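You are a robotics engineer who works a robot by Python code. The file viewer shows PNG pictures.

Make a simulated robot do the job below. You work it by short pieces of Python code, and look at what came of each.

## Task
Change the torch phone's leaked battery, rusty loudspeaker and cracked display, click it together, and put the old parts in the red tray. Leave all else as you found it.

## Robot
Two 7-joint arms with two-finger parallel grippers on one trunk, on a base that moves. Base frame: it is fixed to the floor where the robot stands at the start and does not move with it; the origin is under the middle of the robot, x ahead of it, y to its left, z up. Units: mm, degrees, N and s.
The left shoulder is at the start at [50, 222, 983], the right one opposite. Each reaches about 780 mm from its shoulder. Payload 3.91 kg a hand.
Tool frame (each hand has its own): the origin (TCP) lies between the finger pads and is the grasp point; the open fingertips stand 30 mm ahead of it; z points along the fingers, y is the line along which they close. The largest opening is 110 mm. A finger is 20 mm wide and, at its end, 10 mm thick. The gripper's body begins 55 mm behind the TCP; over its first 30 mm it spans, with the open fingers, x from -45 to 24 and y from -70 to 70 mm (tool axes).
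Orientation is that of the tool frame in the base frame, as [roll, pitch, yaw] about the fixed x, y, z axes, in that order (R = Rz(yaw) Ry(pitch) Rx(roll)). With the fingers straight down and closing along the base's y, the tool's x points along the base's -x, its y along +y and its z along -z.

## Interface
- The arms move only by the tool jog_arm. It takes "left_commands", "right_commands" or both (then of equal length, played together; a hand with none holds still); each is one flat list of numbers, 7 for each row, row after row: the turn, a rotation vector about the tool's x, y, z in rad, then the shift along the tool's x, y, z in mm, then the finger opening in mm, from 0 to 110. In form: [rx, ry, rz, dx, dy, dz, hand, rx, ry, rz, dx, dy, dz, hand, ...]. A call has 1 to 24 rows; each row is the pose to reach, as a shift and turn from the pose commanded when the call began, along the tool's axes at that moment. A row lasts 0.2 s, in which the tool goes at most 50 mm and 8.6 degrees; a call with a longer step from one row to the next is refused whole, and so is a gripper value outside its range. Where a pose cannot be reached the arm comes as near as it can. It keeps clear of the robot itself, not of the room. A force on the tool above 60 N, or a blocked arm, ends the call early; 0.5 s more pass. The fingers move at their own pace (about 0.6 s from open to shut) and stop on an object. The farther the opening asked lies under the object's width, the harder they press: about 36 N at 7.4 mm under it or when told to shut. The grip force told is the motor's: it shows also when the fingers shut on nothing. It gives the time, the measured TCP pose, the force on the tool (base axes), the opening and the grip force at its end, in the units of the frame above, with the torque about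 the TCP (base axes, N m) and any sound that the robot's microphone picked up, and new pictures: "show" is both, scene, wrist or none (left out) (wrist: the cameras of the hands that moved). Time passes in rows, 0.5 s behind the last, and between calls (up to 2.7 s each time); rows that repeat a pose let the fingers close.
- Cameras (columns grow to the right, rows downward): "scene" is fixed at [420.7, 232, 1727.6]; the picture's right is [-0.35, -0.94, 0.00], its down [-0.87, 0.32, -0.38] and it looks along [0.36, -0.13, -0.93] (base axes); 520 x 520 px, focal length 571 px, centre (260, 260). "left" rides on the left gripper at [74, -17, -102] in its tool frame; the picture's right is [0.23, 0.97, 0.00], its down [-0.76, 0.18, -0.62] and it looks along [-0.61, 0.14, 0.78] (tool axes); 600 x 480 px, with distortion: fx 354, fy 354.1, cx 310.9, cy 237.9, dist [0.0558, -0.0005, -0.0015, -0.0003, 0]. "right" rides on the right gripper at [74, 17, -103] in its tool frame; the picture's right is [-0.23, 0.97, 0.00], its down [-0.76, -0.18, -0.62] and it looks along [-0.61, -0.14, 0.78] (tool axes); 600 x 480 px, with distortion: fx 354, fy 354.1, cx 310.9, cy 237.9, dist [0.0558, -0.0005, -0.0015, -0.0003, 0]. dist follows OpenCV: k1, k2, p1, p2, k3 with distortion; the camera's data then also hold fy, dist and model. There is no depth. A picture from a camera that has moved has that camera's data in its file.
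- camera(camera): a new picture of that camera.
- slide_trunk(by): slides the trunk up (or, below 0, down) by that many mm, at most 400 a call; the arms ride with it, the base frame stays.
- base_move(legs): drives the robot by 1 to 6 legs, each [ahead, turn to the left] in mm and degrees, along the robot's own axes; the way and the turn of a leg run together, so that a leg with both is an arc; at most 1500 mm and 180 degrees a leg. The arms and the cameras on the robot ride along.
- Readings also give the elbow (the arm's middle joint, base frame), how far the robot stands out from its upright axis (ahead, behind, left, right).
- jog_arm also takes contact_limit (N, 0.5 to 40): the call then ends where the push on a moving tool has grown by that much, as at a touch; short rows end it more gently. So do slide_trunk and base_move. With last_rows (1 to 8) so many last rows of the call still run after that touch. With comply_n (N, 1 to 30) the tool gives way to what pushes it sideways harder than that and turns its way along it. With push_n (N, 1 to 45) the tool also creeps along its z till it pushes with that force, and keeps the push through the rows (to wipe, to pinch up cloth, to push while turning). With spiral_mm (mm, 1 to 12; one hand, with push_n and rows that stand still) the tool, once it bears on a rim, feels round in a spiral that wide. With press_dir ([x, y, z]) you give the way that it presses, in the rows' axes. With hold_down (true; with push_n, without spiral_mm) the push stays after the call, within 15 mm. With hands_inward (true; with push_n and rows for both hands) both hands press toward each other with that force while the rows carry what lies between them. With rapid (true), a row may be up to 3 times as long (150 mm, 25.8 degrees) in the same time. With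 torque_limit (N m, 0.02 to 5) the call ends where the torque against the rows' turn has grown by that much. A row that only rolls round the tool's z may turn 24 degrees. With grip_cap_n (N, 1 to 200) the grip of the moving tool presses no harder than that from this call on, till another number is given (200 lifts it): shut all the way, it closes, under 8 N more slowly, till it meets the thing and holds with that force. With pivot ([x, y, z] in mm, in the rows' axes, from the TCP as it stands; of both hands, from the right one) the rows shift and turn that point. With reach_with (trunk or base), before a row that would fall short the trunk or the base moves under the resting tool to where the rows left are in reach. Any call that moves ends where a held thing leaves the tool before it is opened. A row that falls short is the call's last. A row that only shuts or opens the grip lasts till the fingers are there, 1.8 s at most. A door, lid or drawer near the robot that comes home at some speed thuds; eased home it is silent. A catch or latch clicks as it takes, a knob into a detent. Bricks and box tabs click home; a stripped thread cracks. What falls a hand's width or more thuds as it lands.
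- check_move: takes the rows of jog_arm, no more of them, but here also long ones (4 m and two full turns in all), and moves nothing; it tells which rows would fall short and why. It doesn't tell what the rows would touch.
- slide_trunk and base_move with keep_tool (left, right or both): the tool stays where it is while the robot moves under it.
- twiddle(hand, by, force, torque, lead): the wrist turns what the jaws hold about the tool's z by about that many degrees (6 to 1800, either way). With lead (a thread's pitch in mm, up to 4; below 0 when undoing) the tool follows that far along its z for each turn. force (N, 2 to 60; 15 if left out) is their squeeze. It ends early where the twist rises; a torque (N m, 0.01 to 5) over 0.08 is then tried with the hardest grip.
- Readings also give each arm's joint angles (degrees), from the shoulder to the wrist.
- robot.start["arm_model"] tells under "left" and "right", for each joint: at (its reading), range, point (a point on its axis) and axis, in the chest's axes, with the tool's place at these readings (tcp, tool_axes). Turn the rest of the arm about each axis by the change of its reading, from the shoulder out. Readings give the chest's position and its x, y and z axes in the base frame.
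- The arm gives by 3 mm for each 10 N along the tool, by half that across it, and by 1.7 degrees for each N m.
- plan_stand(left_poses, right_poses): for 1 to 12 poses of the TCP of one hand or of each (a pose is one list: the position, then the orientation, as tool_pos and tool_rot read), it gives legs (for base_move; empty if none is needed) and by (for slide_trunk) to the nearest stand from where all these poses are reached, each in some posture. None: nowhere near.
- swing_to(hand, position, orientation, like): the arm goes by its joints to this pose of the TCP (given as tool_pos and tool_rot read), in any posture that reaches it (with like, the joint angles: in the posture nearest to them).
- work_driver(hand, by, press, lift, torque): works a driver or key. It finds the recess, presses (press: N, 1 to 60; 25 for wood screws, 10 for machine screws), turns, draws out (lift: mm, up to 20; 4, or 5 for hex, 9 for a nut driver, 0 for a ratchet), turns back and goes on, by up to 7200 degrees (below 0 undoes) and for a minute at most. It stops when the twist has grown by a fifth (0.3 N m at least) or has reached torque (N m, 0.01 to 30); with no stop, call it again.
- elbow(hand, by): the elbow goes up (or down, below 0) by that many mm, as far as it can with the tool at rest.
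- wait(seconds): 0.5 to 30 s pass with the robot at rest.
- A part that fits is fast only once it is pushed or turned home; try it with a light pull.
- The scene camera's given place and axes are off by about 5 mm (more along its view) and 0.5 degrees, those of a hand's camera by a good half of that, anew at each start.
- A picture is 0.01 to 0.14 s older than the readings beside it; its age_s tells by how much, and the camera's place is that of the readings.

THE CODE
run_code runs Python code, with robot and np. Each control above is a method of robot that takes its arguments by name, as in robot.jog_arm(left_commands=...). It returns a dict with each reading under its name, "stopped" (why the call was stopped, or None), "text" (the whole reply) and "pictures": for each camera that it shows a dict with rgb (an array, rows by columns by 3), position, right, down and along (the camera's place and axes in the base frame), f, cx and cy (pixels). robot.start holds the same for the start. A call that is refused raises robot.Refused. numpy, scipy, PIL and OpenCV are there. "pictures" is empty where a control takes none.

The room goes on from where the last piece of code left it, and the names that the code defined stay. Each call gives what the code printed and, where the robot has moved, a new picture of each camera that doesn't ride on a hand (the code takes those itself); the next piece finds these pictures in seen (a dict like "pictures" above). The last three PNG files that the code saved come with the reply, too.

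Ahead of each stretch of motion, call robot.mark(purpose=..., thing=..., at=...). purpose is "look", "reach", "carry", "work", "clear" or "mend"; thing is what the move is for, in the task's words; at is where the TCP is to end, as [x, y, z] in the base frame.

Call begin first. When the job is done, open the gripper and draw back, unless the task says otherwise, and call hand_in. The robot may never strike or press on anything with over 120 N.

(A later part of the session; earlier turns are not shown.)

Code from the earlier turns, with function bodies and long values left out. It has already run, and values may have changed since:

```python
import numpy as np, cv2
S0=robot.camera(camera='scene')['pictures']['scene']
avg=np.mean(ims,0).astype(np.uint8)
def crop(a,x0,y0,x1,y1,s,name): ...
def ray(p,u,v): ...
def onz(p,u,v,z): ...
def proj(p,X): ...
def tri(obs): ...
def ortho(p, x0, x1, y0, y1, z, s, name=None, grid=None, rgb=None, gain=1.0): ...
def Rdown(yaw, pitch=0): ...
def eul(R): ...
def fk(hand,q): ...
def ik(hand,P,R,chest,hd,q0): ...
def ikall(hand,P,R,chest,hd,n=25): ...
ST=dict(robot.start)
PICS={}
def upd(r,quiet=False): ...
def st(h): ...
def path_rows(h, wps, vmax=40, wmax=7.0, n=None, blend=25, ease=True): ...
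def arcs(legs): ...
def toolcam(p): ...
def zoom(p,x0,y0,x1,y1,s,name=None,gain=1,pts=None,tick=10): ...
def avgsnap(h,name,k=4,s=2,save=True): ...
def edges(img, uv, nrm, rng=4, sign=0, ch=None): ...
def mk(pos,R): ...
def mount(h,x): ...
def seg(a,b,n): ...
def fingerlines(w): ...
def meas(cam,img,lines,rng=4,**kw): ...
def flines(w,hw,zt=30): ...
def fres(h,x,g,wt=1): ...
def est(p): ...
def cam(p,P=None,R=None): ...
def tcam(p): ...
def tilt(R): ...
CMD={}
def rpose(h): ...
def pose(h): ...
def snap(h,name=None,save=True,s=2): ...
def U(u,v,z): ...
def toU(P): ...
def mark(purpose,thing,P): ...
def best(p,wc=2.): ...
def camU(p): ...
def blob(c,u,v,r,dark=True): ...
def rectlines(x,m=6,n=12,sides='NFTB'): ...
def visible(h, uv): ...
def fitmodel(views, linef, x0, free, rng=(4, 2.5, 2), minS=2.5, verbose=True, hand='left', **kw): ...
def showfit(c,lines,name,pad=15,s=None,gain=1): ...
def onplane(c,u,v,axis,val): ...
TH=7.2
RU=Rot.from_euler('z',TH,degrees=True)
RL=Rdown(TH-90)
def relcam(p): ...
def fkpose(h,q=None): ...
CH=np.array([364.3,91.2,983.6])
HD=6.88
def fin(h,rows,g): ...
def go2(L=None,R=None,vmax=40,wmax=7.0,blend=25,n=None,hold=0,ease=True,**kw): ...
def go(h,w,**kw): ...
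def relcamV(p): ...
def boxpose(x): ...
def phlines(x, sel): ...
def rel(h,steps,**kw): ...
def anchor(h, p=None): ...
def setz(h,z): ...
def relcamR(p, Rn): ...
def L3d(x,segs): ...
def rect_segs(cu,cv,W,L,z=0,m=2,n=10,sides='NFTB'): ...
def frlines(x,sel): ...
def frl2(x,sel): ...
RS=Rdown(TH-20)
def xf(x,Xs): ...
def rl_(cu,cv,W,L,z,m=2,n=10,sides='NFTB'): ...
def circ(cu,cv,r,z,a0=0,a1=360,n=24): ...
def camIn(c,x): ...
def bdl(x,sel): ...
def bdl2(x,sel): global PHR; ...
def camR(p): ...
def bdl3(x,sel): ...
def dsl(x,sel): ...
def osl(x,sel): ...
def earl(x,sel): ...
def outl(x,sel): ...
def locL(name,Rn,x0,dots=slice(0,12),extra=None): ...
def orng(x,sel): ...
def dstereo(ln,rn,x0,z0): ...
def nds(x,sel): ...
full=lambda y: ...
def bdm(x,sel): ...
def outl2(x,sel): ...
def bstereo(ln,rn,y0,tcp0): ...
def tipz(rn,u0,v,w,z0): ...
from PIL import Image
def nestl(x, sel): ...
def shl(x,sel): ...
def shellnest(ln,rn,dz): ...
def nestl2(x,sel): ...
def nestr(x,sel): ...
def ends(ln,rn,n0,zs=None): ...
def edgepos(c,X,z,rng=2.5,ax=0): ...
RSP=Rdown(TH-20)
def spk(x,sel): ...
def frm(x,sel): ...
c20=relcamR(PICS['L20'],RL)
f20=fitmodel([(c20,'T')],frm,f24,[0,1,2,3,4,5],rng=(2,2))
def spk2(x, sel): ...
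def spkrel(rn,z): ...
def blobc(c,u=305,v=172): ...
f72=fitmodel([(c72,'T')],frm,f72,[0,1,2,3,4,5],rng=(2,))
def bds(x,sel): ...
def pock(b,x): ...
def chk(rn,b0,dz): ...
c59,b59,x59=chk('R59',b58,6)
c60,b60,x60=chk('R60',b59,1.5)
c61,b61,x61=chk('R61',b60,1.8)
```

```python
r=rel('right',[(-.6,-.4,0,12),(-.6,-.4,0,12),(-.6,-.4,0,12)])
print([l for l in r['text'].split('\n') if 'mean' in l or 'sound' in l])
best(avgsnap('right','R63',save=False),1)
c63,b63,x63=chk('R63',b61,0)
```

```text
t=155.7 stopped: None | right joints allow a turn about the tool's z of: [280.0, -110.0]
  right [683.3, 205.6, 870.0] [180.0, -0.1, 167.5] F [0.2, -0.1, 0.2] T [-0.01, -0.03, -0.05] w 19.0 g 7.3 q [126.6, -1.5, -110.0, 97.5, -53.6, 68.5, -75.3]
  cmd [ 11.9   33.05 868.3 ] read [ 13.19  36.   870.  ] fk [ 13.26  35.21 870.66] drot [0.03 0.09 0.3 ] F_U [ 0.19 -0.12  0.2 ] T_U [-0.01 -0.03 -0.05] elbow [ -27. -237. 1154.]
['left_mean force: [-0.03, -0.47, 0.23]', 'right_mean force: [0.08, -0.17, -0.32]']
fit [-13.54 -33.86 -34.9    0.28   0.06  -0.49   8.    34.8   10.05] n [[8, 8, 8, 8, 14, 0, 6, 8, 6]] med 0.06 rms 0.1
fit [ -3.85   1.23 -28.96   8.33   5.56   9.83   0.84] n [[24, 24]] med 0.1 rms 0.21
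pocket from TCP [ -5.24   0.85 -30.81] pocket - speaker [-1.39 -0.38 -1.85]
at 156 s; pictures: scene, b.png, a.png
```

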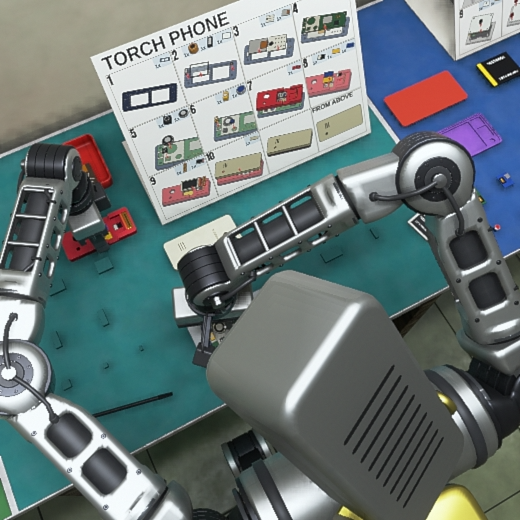

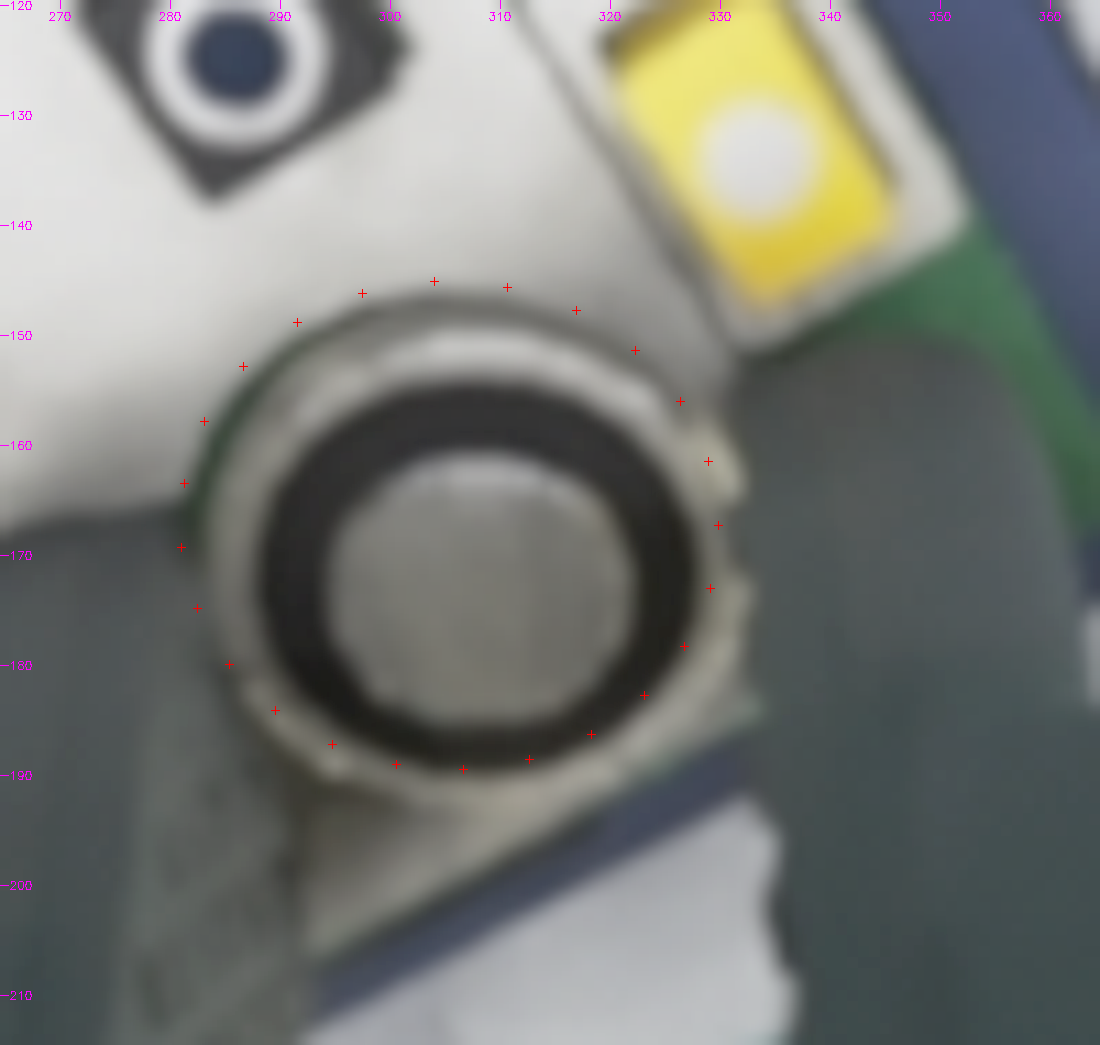

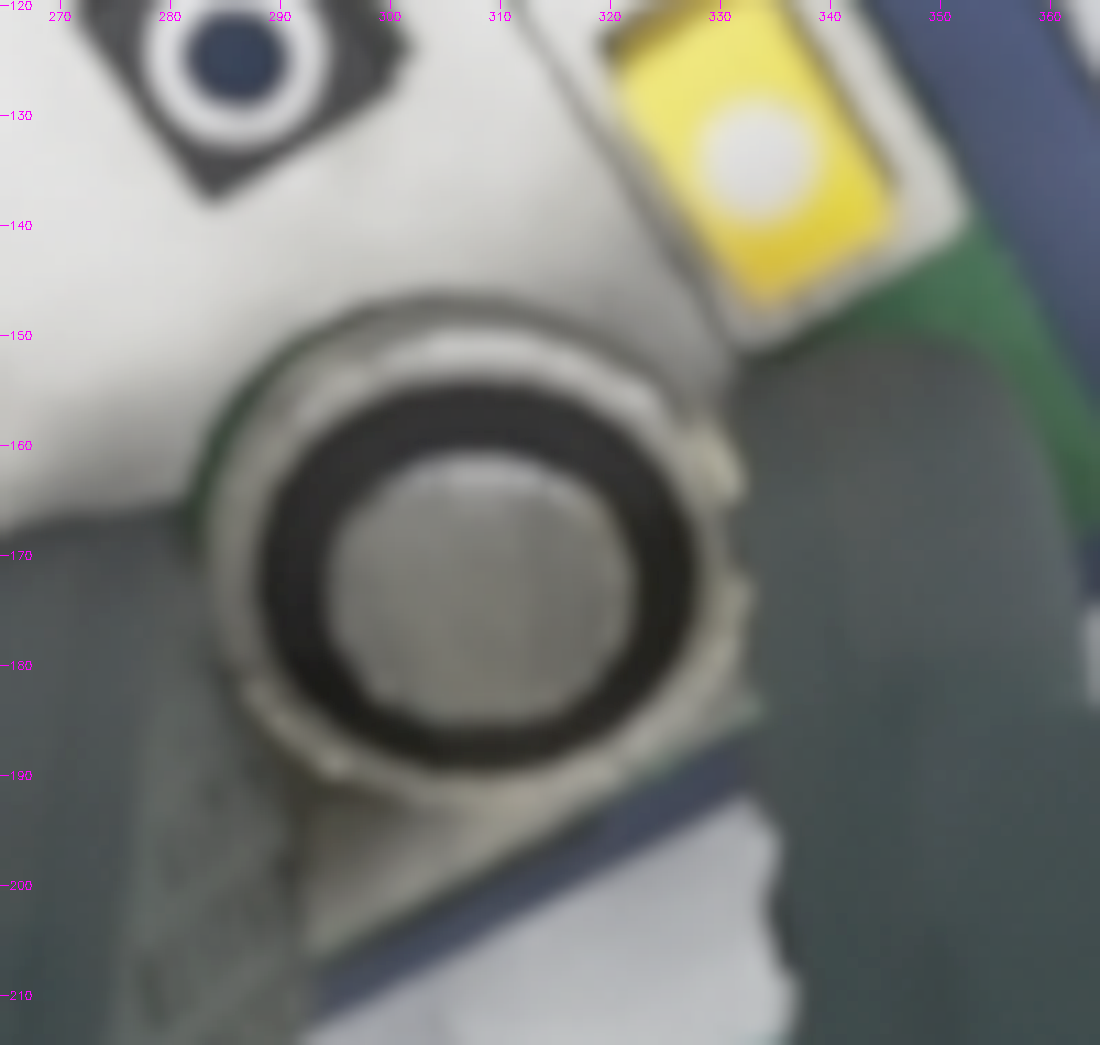

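```python
mark('clear','new loudspeaker in its pocket',U(11.9,33,868.3))
r=rel('right',[(0,-.2,0,23),(0,-.2,0,23)])
best(avgsnap('right','R64',save=False),1)
c64,b64,x64=chk('R64',b61,0)
x=fitmodel([(c64,'')],spk2,x64,[0,1,2],rng=(2,1.5,1.2));pock(b64,x)
```

```text
t=156.3 stopped: None | right joints allow a turn about the tool's z of: [280.0, -110.0]
  right [683.2, 205.2, 870.0] [180.0, -0.1, 167.5] F [0.4, -1.1, -0.1] T [0.01, -0.01, 0.0] w 23.2 g 0.1 q [126.6, -1.4, -110.0, 97.6, -53.7, 68.5, -75.2]
  cmd [ 11.9   32.85 868.3 ] read [ 13.04  35.62 870.  ] fk [ 13.45  34.67 870.58] drot [0.03 0.09 0.3 ] F_U [ 0.26 -1.14 -0.1 ] T_U [ 0.01 -0.01  0.  ] elbow [ -27. -237. 1154.]
fit [-13.42 -33.51 -34.86   0.3    0.17  -0.48   8.    34.8   10.05] n [[8, 8, 8, 8, 14, 0, 6, 8, 6]] med 0.05 rms 0.08
fit [ -4.63   0.97 -28.96   8.33   5.56   9.83   0.84] n [[24, 24]] med 0.23 rms 0.26
pocket from TCP [ -5.11   1.2  -30.77] pocket - speaker [-0.48  0.24 -1.81]
fit [ -4.11   0.57 -30.19   8.33   5.56   9.83   0.84] n [[24, 24]] med 0.12 rms 0.24
pocket from TCP [ -5.11   1.2  -30.77] pocket - speaker [-1.    0.63 -0.58]
at 156 s; pictures: scene, b.png, a.png
```

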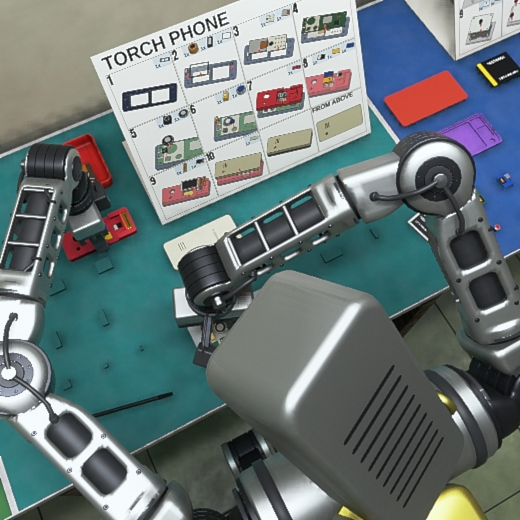

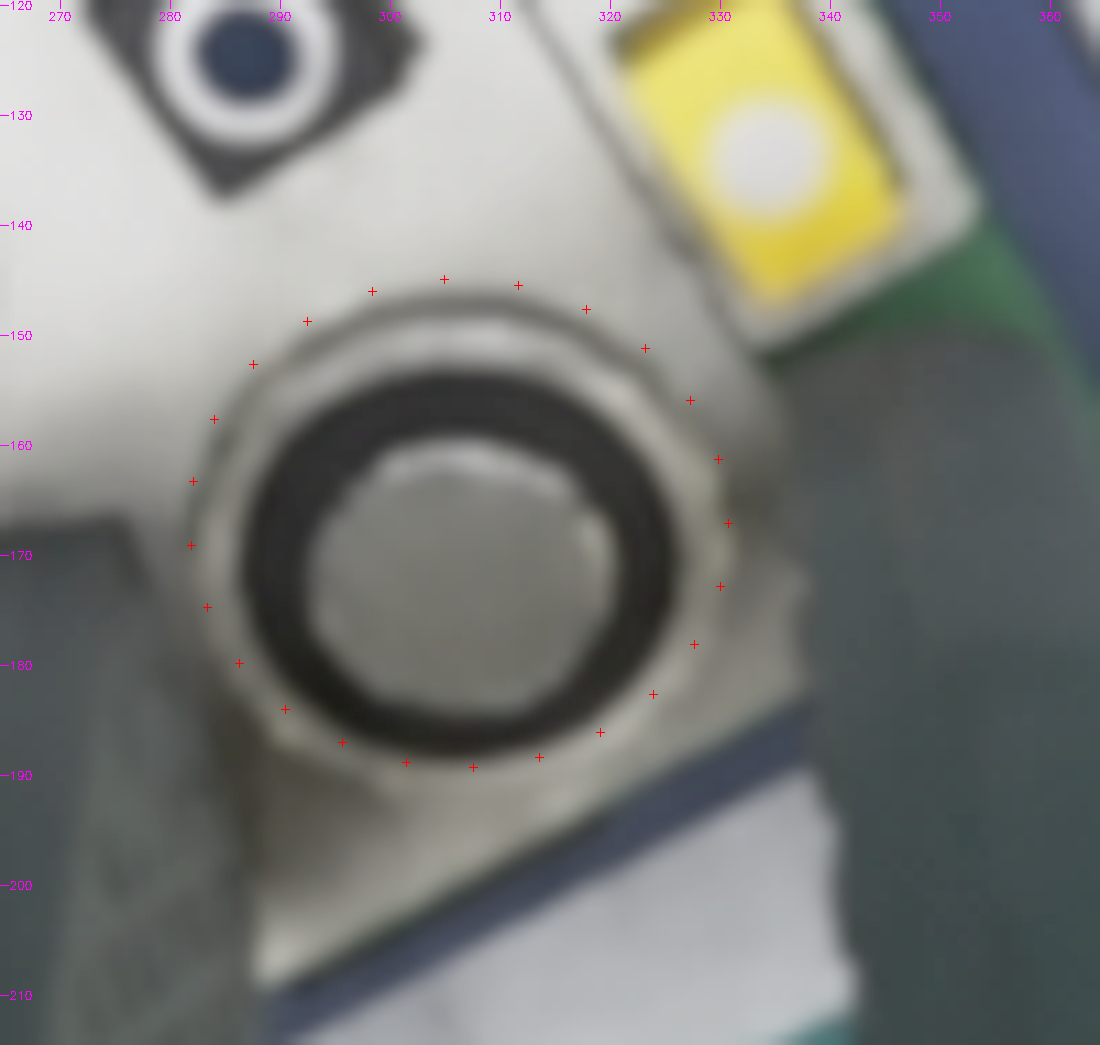

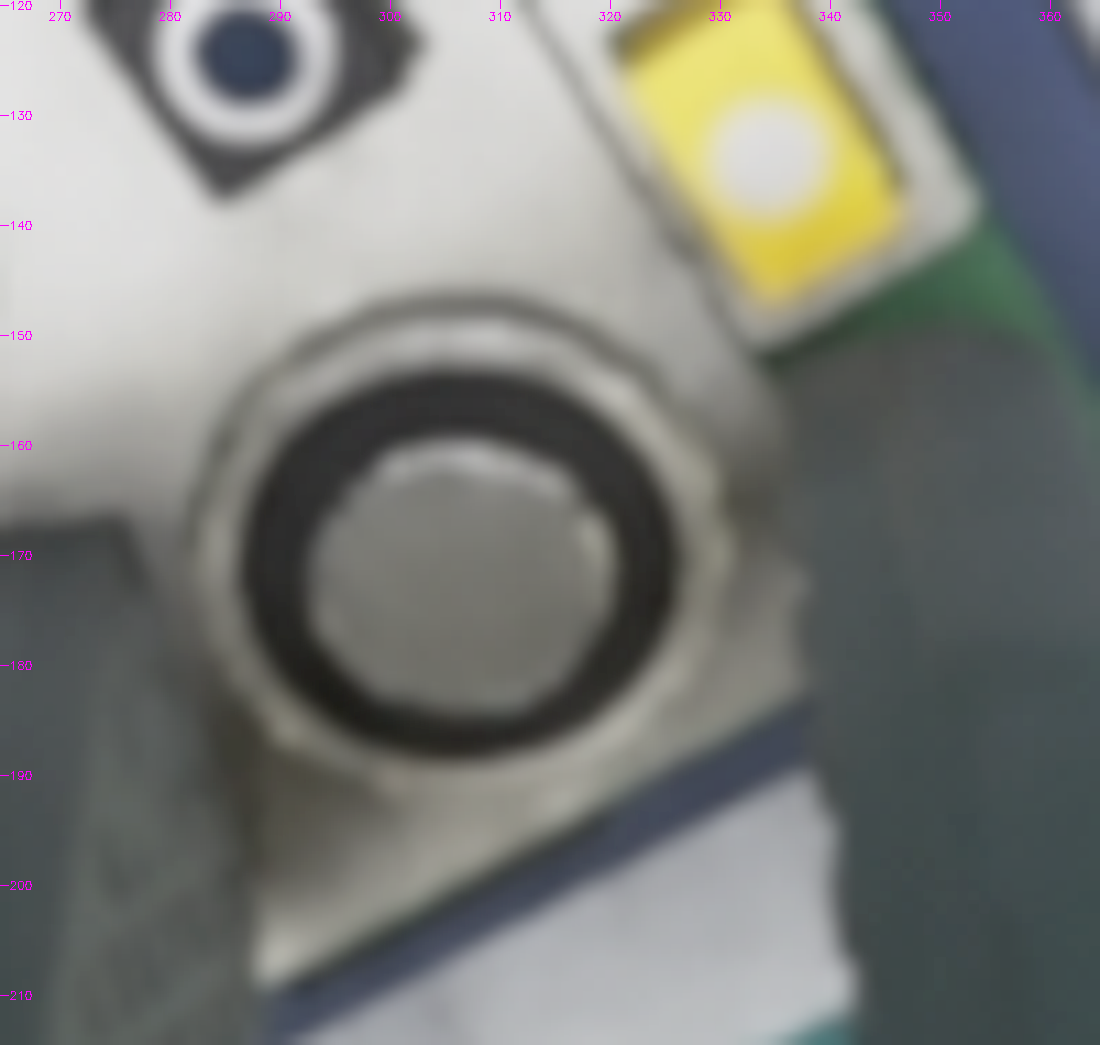

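```python
def spk3(x,sel):
    return xf(x[:6],[circ(0,0,x[6],0,0,350,36),circ(0,0,x[7],.84,0,350,36)])
for k,x0 in(('R56',[-3.23,1.36,-28.3]),('R57',[-3.9,1.29,-29]),('R63',[-3.85,1.23,-29]),('R64',[-4.4,.8,-29.6])):
    c=relcamR(PICS[k],RSP);print(k,end=' ')
    fitmodel([(c,'')],spk3,np.r_[x0,0,0,0,8.33,5.56],[0,1,3,4,6,7],rng=(1.5,1.2))
sc=seen['scene'];zoom(sc,395,195,465,260,12,'a.png')
```

```text
R56 fit [ -3.24   1.34 -28.3   -0.29  -0.34   0.     8.29   5.58] n [[36, 36]] med 0.07 rms 0.13
R57 fit [ -3.89   1.27 -29.     0.44  -0.61   0.     8.31   5.55] n [[36, 36]] med 0.09 rms 0.15
R63 fit [ -3.82   1.23 -29.    -0.21   1.03   0.     8.35   5.63] n [[36, 36]] med 0.1 rms 0.18
R64 fit [ -4.37   0.76 -29.6   -1.03   0.79   0.     8.26   5.63] n [[36, 36]] med 0.1 rms 0.18
at 156 s; pictures: a.png
```

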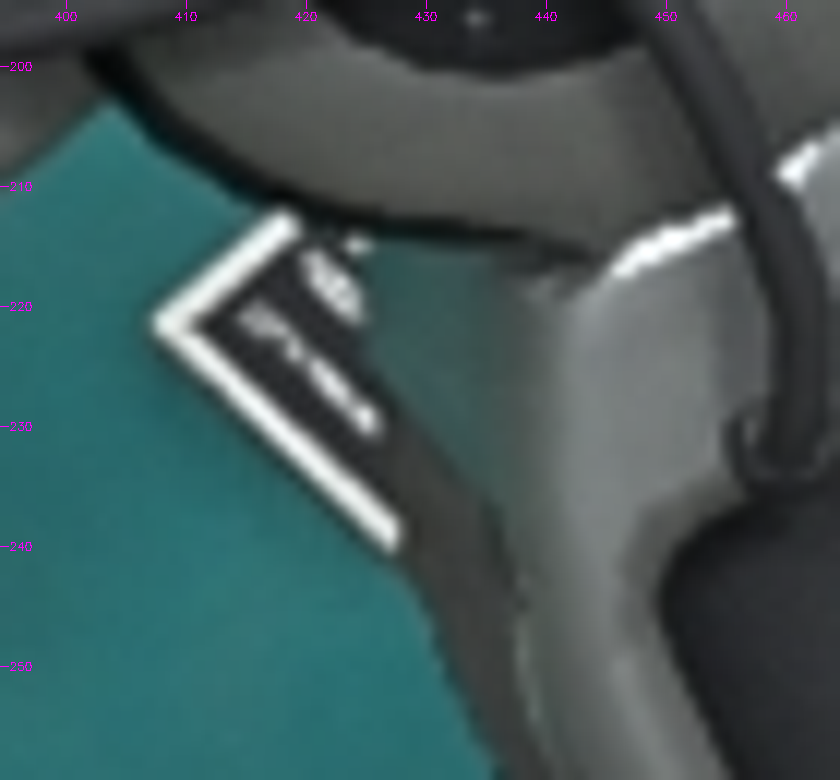

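```python
print(type(S0),S0.keys() if isinstance(S0,dict) else None)
zoom(avg if isinstance(avg,np.ndarray) and avg.dtype==np.uint8 else S0,395,195,465,260,12,'a.png')
c2=dict(camU(PICS['R2']),hand='right')
pts=[(255.5,52),(293,31.5),(322,95),(288,113.5)]
Q=np.array([onz(c2,*p,827) for p in pts]);print(Q,Q.mean(0),[np.linalg.norm(Q[i]-Q[(i+1)%4]).round(1) for i in range(4)])
d=(Q[2]+Q[3])/2-(Q[0]+Q[1])/2;ang=np.degrees(np.arctan2(d[1],d[0]));print('axis in U',ang)
def chkseq(h,wps):
    P0,R0=CMD[h];rows=[]
    for P,R in wps: rows+=list((R0.inv()*R).as_rotvec())+list(R0.inv().apply(P-P0))+[40.]
    return robot.check_move(**{h+'_commands':[float(x) for x in rows]})['text']
B=Q.mean(0)
for y0 in(ang,ang-180):
    w=[(U(12,33,905),RSP),(U(10,-100,905),Rdown(TH+(-20*2+y0)/3)),(U(10,-230,905),Rdown(TH+(-20+2*y0)/3)),(U(B[0],B[1],905),Rdown(TH+y0)),(U(B[0],B[1],855),Rdown(TH+y0)),(U(B[0],B[1],905),Rdown(TH+y0)),(U(5,-190,905),Rdown(TH+y0+(90-ang)/2)),(U(0,-18,905),Rdown(TH+y0+90-ang)),(U(0,-18,875),Rdown(TH+y0+90-ang))]
    print(y0,chkseq('right',w))
print(robot.start['arm_model']['right']['joints'] if 'joints' in robot.start['arm_model']['right'] else robot.start['arm_model']['right'])
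```

```text
<class 'dict'> dict_keys(['position', 'right', 'down', 'along', 'f', 'cx', 'cy', 'age_s', 'rgb'])
[[ -11.36 -379.4   827.  ]
 [ -17.93 -346.82  827.  ]
 [  32.4  -334.88  827.  ]
 [  40.66 -367.42  827.  ]] [  10.94 -357.13  827.  ] [np.float64(33.2), np.float64(51.7), np.float64(33.6), np.float64(53.4)]
axis in U 13.15378337088202
13.15378337088202 every row is in reach
-166.84621662911798 every row is in reach
{'at': [116.7, 5.15, -79.37, 54.65, -74.24, 115.16, -124.43], 'range': [[-66.0, 170.0], [-23.0, 147.0], [-147.0, 147.0], [2.0, 144.0], [-164.0, 164.0], [-115.0, 115.0], [-172.0, 172.0]], 'point': [[50.0, -157.8, 0.0], [50.0, -222.2, 0.0], [129.4, -230.3, 40.0], [314.7, -229.4, 137.3], [376.4, -173.4, 181.4], [476.6, -27.2, 264.8], [476.7, -27.2, 209.8]], 'axis': [[0.0, -1.0, 0.0], [0.4493, 0.0, -0.8934], [0.8898, -0.0898, 0.4475], [-0.4564, -0.1838, 0.8706], [0.5115, 0.7464, 0.4257], [-0.8246, 0.5657, -0.0009], [0.0011, 0.0, -1.0]], 'slides': [False, False, False, False, False, False, False], 'tcp': [476.8, -27.2, 74.8], 'tool_axes': [[-1.0, 0.0004, -0.0011], [0.0004, 1.0, 0.0], [0.0011, 0.0, -1.0]]}
at 156 s; pictures: scene, a.png
```

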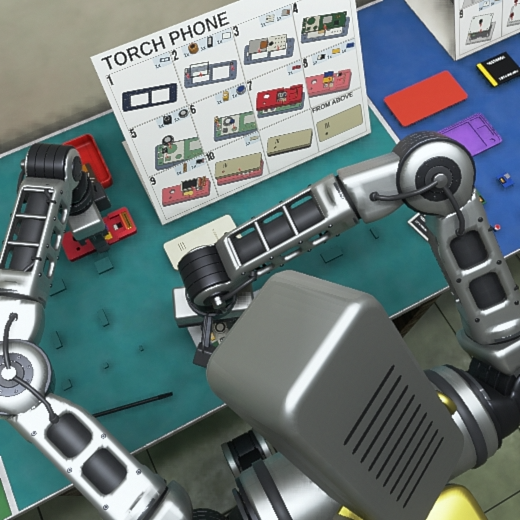

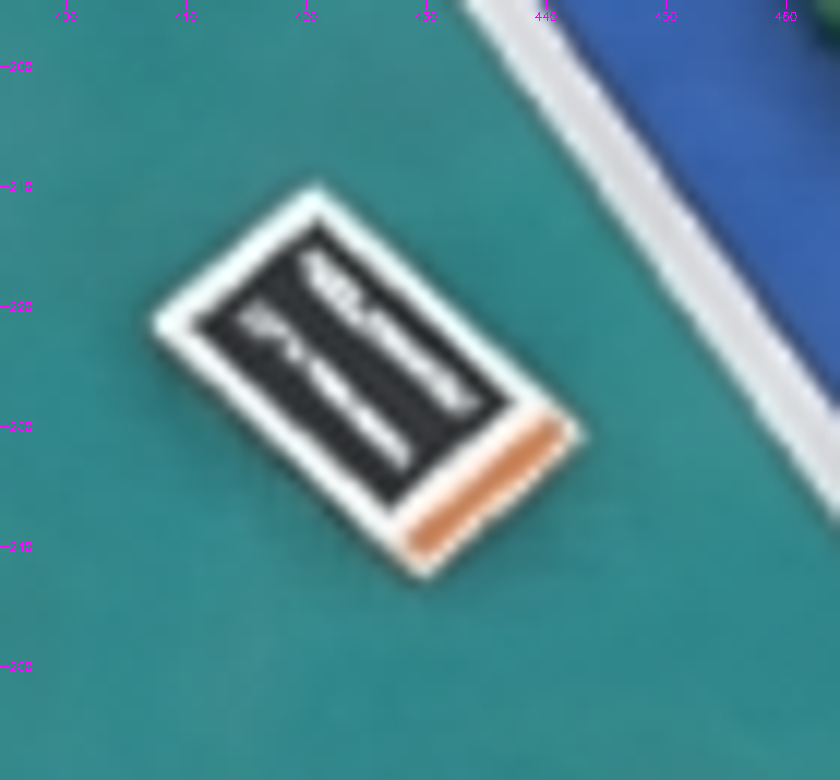

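```python
q=np.array(ST['right_joint angles'])
for nm,P,y in(('bay+90',U(0,-18,875),TH+90),('bay-90',U(0,-18,875),TH-90),('bat13',U(11,-357,855),TH+13),('bat-167',U(11,-357,855),TH-167),('bay 0',U(0,-18,875),TH),('bat-77',U(11,-357,855),TH-77)):
    q0=q.copy();q0[6]=np.clip(-90-(y-TH+20),-165,165)
    a=ik('right',P,Rdown(y),CH,HD,q0);print(nm,a[0],a[1],toU(a[2]))
```

```text
bay+90 [  87.    9.  -71.  109.  -87.  109. -170.] 0.0 [  28.15 -290.04  972.  ]
bay-90 [ 132.    7. -114.  109.  -52.   65.   -6.] 0.0 [ -43.16 -280.03 1178.  ]
bat13 [ 131.   78. -122.  126.  -78.   93. -148.] 0.0 [-205.01 -547.85 1028.  ]
bat-167 [ 131.   78. -122.  126.  -78.   93.   32.] 0.0 [-205.01 -547.85 1027.  ]
bay 0 [ 132.    7. -114.  109.  -52.   65.  -96.] 0.0 [ -43.16 -280.03 1178.  ]
bat-77 [ 131.   78. -122.  126.  -78.   93.  -58.] 0.0 [-205.01 -547.85 1027.  ]
at 156 s; pictures: none, as the robot has not moved
```

```python
ks=['L14','L15','L16','L17','L18','L19']
ims=[cv2.resize(PICS[k]['rgb'],(600,480)) for k in ks]
Image.fromarray(np.vstack([np.hstack(ims[:2]),np.hstack(ims[2:4]),np.hstack(ims[4:])])).save('a.png')
ks2=['R9','R10','R11','R12']
ims=[zoom(PICS[k],170,60,470,300,2) for k in ks2]
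Image.fromarray(np.vstack([np.hstack(ims[:2]),np.hstack(ims[2:4])])).save('b.png')
for k in ks:
    p=PICS[k];print(k,p.get('t'),toU(p['Pb']) if 'Pb' in p else None,(RU.inv()*p['Rb']).as_matrix().round(2).tolist() if 'Rb' in p else None)
print(eul(RS))
```

```text
L14 39.4 [ -0.2  -10.1  962.06] [[-0.0, 1.0, 0.0], [0.91, 0.0, -0.42], [-0.42, -0.0, -0.91]]
L15 41.4 [ -0.13 -10.41 974.11] [[-0.0, 1.0, 0.0], [0.91, 0.0, -0.42], [-0.42, -0.0, -0.91]]
L16 45.3 [375.41 178.45 893.36] [[-0.91, -0.0, 0.42], [0.0, 1.0, 0.0], [-0.42, 0.0, -0.91]]
L17 46.7 [378.36 173.95 859.24] [[-0.91, 0.0, 0.42], [0.0, 1.0, 0.0], [-0.42, 0.0, -0.91]]
L18 47.3 [378.64 173.94 858.58] [[-0.91, -0.0, 0.42], [-0.0, 1.0, 0.0], [-0.42, -0.0, -0.91]]
L19 51.4 [ -0.77   4.79 961.58] [[0.0, 1.0, -0.0], [1.0, -0.0, -0.0], [-0.0, -0.0, -1.0]]
[np.float64(-179.99999999999997), np.float64(0.0), np.float64(167.20000000000002)]
at 156 s; pictures: a.png, b.png
```

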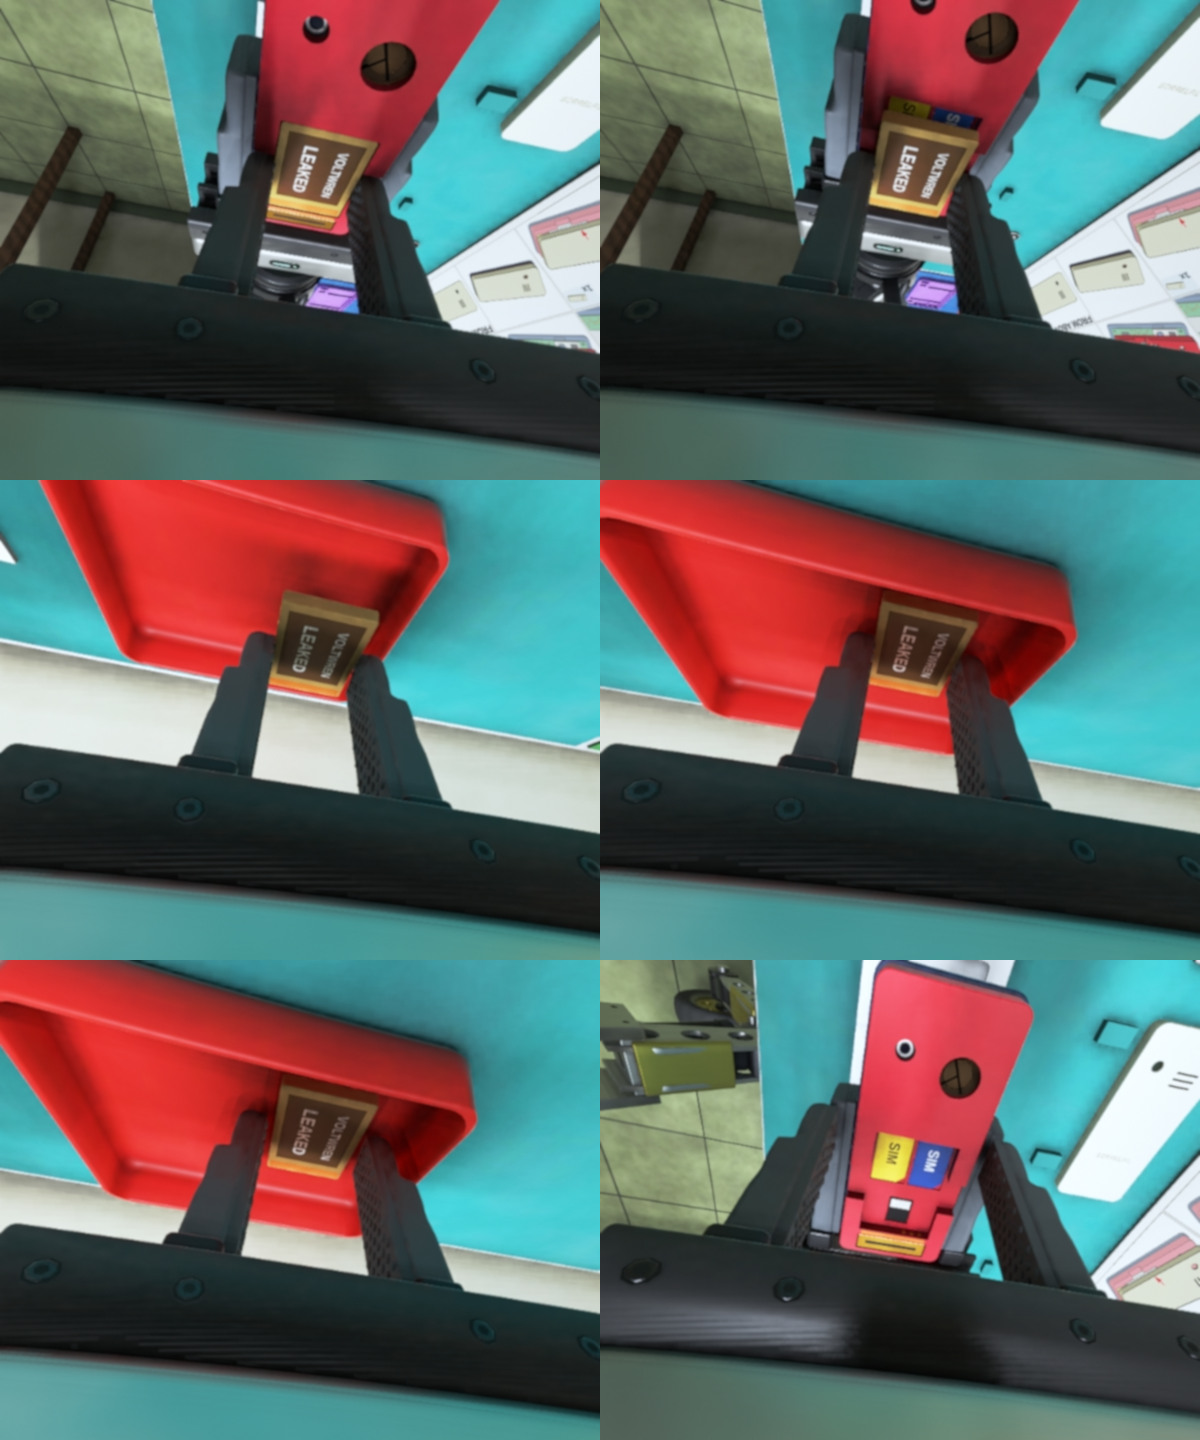

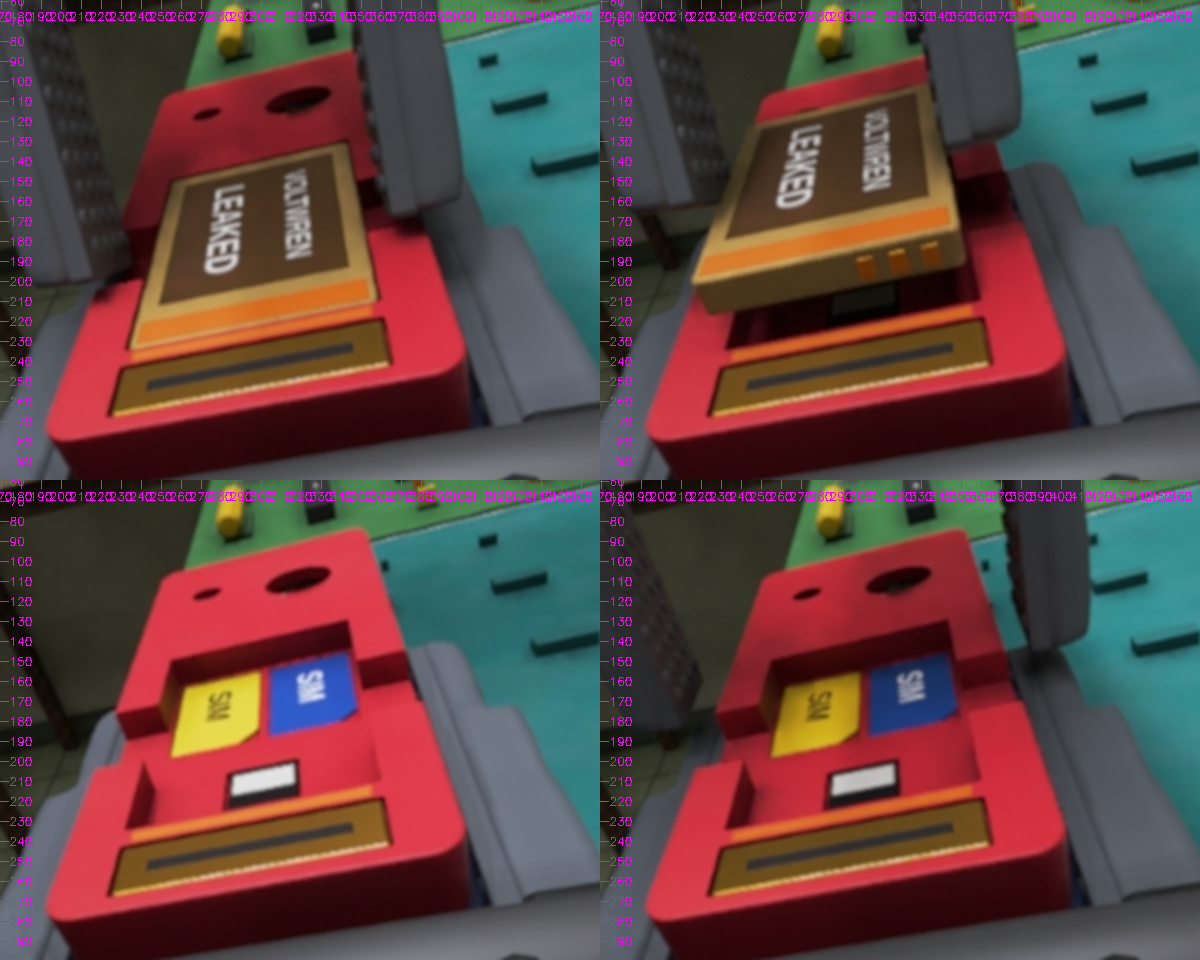

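```python
Pl=toU(CMD['left'][0]);Pr=toU(CMD['right'][0])
mark('clear','new loudspeaker (right hand); the left lifts the red frame',U(Pr[0],Pr[1],898))
r=go2(L=[(U(Pl[0],Pl[1],Pl[2]+2),RL,36),(U(Pl[0],Pl[1],Pl[2]+14),RL,36),(U(Pl[0]-4,Pl[1],Pl[2]+36),RL,36)],R=[(U(Pr[0]+.5,Pr[1]+.5,Pr[2]+2),RSP,27),(U(Pr[0]+.5,Pr[1]+.5,Pr[2]+12),RSP,32),(U(Pr[0],Pr[1]-3,Pr[2]+30),RSP,42)],vmax=14,blend=4)
best(avgsnap('right','R65'),1);best(avgsnap('left','L73',save=False),1)
zoom(PICS['R65'],240,60,380,180,8,'a.png',gain=1.3)
c73=relcamR(PICS['L73'],RL);f73=fitmodel([(c73,'T')],frm,f72,[0,1,2,3,4,5],rng=(2,2))
```

```text
t=158.1 stopped: None | left joints allow a turn about the tool's z of: [110.0, -240.0] ; right joints allow a turn about the tool's z of: [290.0, -100.0]
  left [906.2, 349.2, 895.0] [-180.0, 0.2, 97.0] F [-0.8, 0.2, -0.8] T [-0.01, 0.03, 0.02] w 49.6 g 36.0 q [107.0, 24.9, -102.2, 58.3, 105.8, -93.9, -57.6]
  cmd [253.4 149.4 894.8] read [252.33 150.53 895.  ] fk [252.38 150.91 895.7 ] drot [-0.2  0.  -0.2] F_U [-0.77  0.3  -0.8 ] T_U [-0.01  0.03  0.02] elbow [   2.  291. 1055.]
  right [682.4, 201.0, 900.1] [-179.9, -0.1, 167.5] F [-0.3, 0.9, -0.3] T [0.02, -0.03, 0.04] w 42.3 g 0.0 q [128.7, 0.3, -107.2, 96.7, -51.5, 72.6, -76.3]
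  cmd [ 11.9   29.85 898.3 ] read [ 11.72  31.55 900.1 ] fk [ 11.57  31.13 900.28] drot [-0.06  0.13  0.3 ] F_U [-0.18  0.93 -0.3 ] T_U [ 0.02 -0.03  0.04] elbow [ -34. -244. 1163.]
fit [ -0.03  -1.82 -24.79   0.22   0.29   0.04  50.2  120.4  -12.27  39.09   3.16   8.37  34.15   7.1 ] n [[12, 12, 6, 6, 7, 9, 12, 18]] med 0.14 rms 0.33
at 158 s; pictures: scene, R65.png, a.png
```

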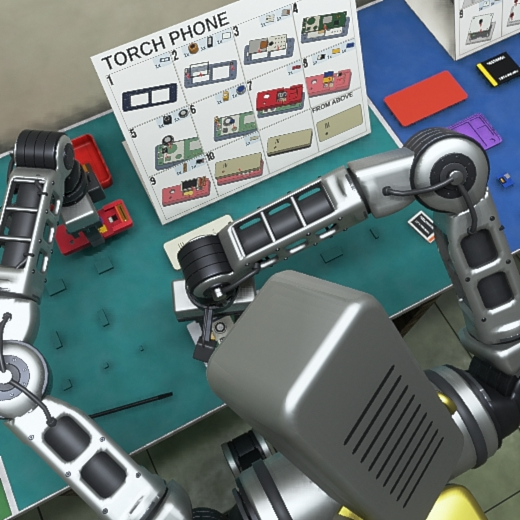

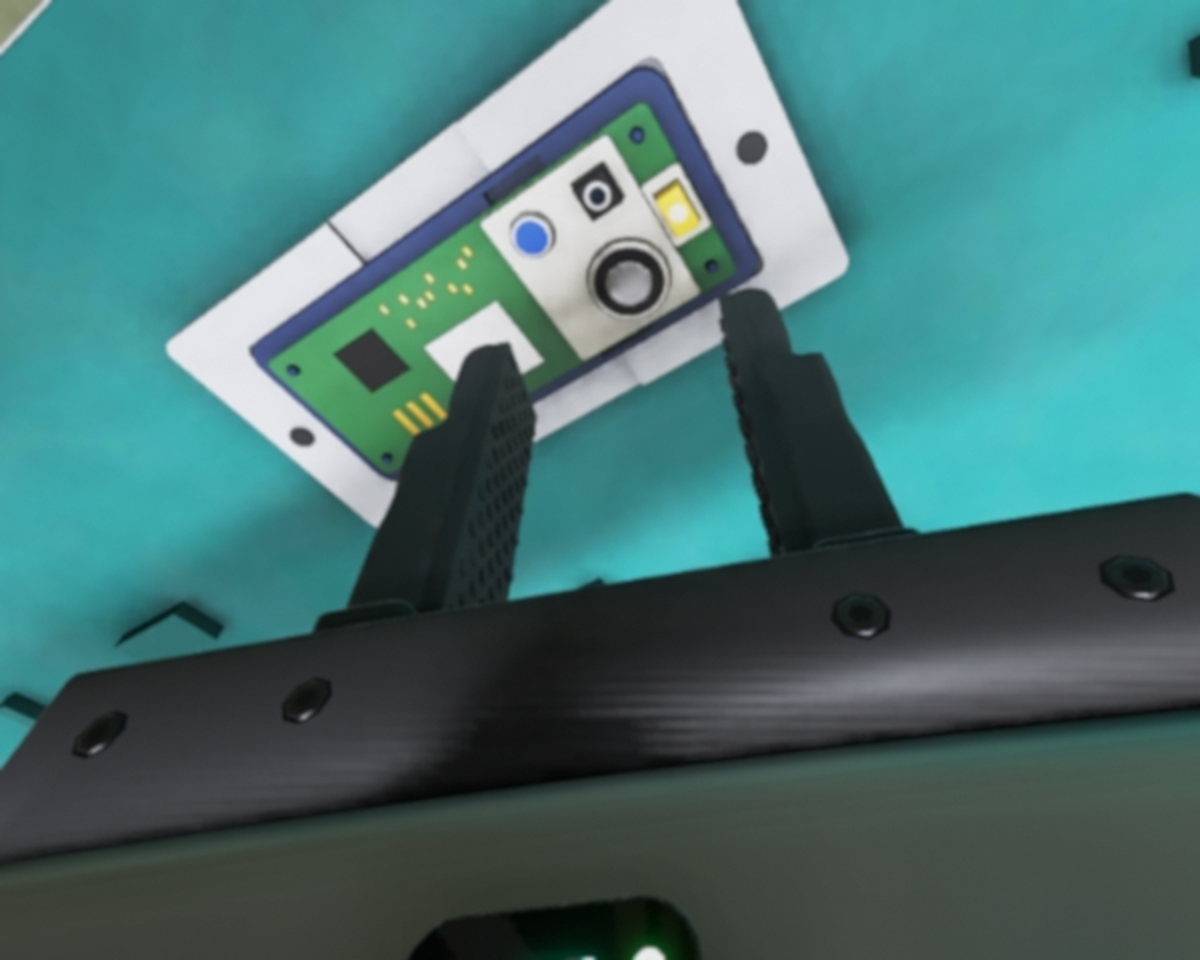

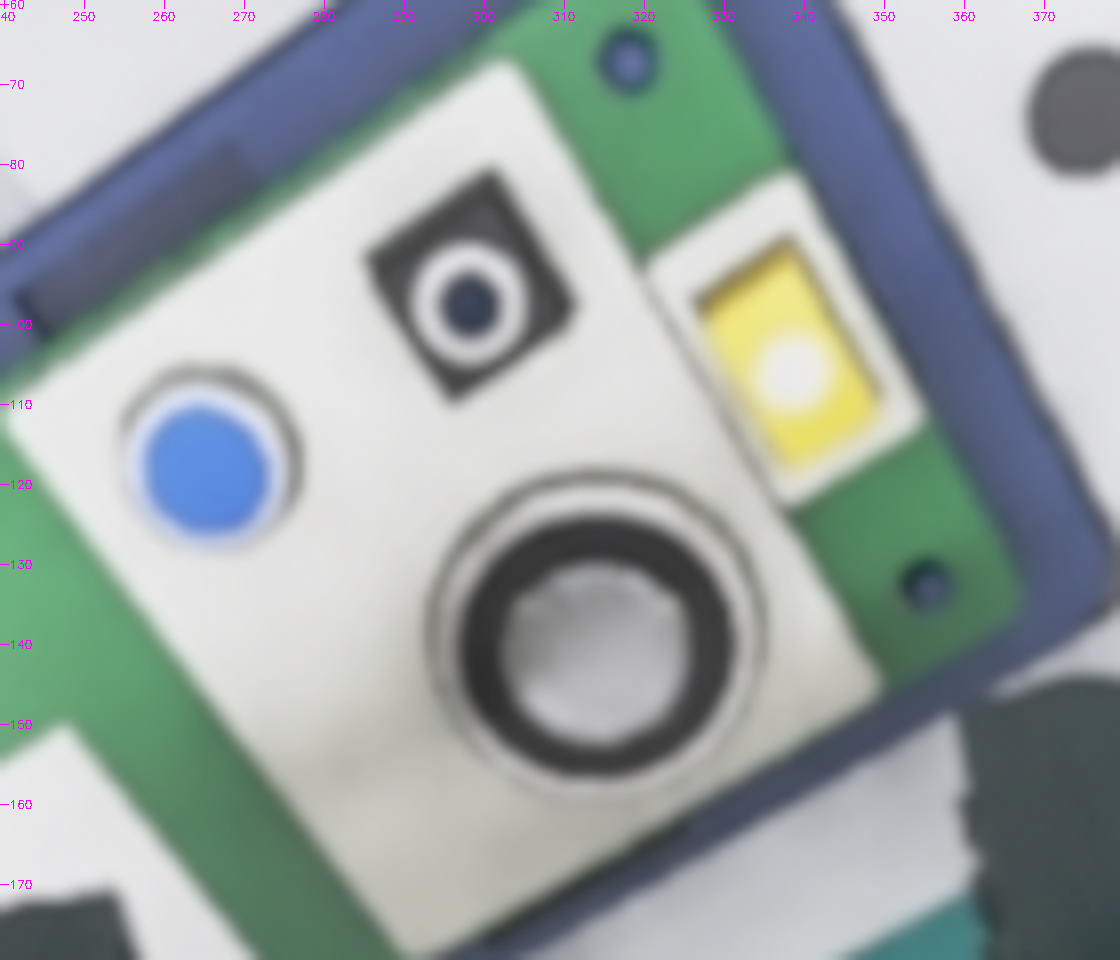

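```python
c65=dict(camU(PICS['R65']),hand='right')
def nestA(x,sel):
    W,L=x[6:8];sv=x[10]
    o=[seg([-W/2,-74,0],[-W/2,-22,0],10),seg([-W/2,22,0],[-W/2,66,0],10),seg([W/2,60,0],[W/2,76,0],5),seg([W/2,22,0],[W/2,36,0],4),seg([-25,L/2,0],[33,L/2,0],12),seg([-33,-L/2,0],[30,-L/2,0],12),circ(0,sv,3.4,0.3,0,330,12),circ(0,-sv,3.4,0.3,0,330,12)]
    return xf(x[:6],o)
n65=fitmodel([(c65,'')],nestA,np.r_[0,0,831.5,0,0,0,78,162,54,126.5,71.6],[0,1,2,5],rng=(4,2));n65=fitmodel([(c65,'')],nestA,n65,[0,1,2,3,4,5,7,10],rng=(2,1.5))
def shA(x,sel):
    w,l=x[6]/2,x[7]/2
    return xf(x[:6],[seg([-w,-15,-2],[-w,15,-2],8),seg([w,-10,0],[w,15,0],8),seg([w,22,0],[w,44,0],8),seg([-20,-l,0],[20,-l,0],12),seg([-20,l,0],[20,l,0],12)])
b65=fitmodel([(c65,'')],bds,np.r_[0,0,835.5,0,0,-.5,8,34.8,10.05],[0,1,2,5],rng=(4,2));b65=fitmodel([(c65,'')],bds,b65,[0,1,2,3,4,5],rng=(2,1.5))
cc=camIn(c65,n65[:6])
a=ortho(cc,-42,42,-84,84,1.5,8,'a.png',grid=None)
Rn,tn=boxpose(n65);Rb,tb=boxpose(b65);print('board in nest',Rn.inv().apply(tb-tn),(Rn.inv()*Rb).as_euler('xyz',degrees=True))
for nm,X,ax in(('near',seg([-26.7,-56,1.5],[-26.7,56,1.5],15),0),('far',seg([26.7,-10,1.5],[26.7,44,1.5],8),0),('top',seg([-20,62.5,1.5],[20,62.5,1.5],8),1),('bot',seg([-20,-62.5,1.5],[20,-62.5,1.5],8),1)):
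    print(nm,edgepos(cc,X,1.5,ax=ax)[0])
cf=camIn(c20,f20[:6]);ortho(cf,-35,35,30,75,-12.4,14,'b.png',grid=5,gain=1.4)
```

```text
fit [  1.08   0.17 830.6    0.     0.    -0.14  78.   162.    54.   126.5   71.6 ] n [[10, 8, 4, 4, 11, 12, 12, 12]] med 0.1 rms 0.37
fit [  1.12   0.04 830.37   0.01   0.1   -0.16  78.   162.22  54.   126.5   72.12] n [[10, 8, 4, 4, 11, 12, 12, 12]] med 0.06 rms 0.16
fit [  0.28   0.36 834.61   0.     0.    -0.36   8.    34.8   10.05] n [[8, 8, 8, 8, 14, 0, 6, 8, 6]] med 0.06 rms 0.09
fit [  0.21   0.49 834.92   0.36   0.12  -0.3    8.    34.8   10.05] n [[8, 8, 8, 8, 14, 0, 6, 8, 6]] med 0.04 rms 0.07
board in nest [-0.92  0.44  4.55] [ 0.34  0.02 -0.14]
near [-27.37 -27.4  -27.4  -27.43 -27.43 -27.58 -27.51 -27.5  -27.49 -27.47 -27.43 -27.41 -27.4  -27.41 -27.42]
far [27.02 26.59 26.65 26.63 26.68 26.68 26.65 26.69]
top [63.45 63.39 63.42 63.36 63.44 63.41 63.44 63.39]
bot [-62.9  -62.92 -62.96 -63.01 -63.02 -63.03 -63.06 -63.08]
at 158 s; pictures: a.png, b.png
```

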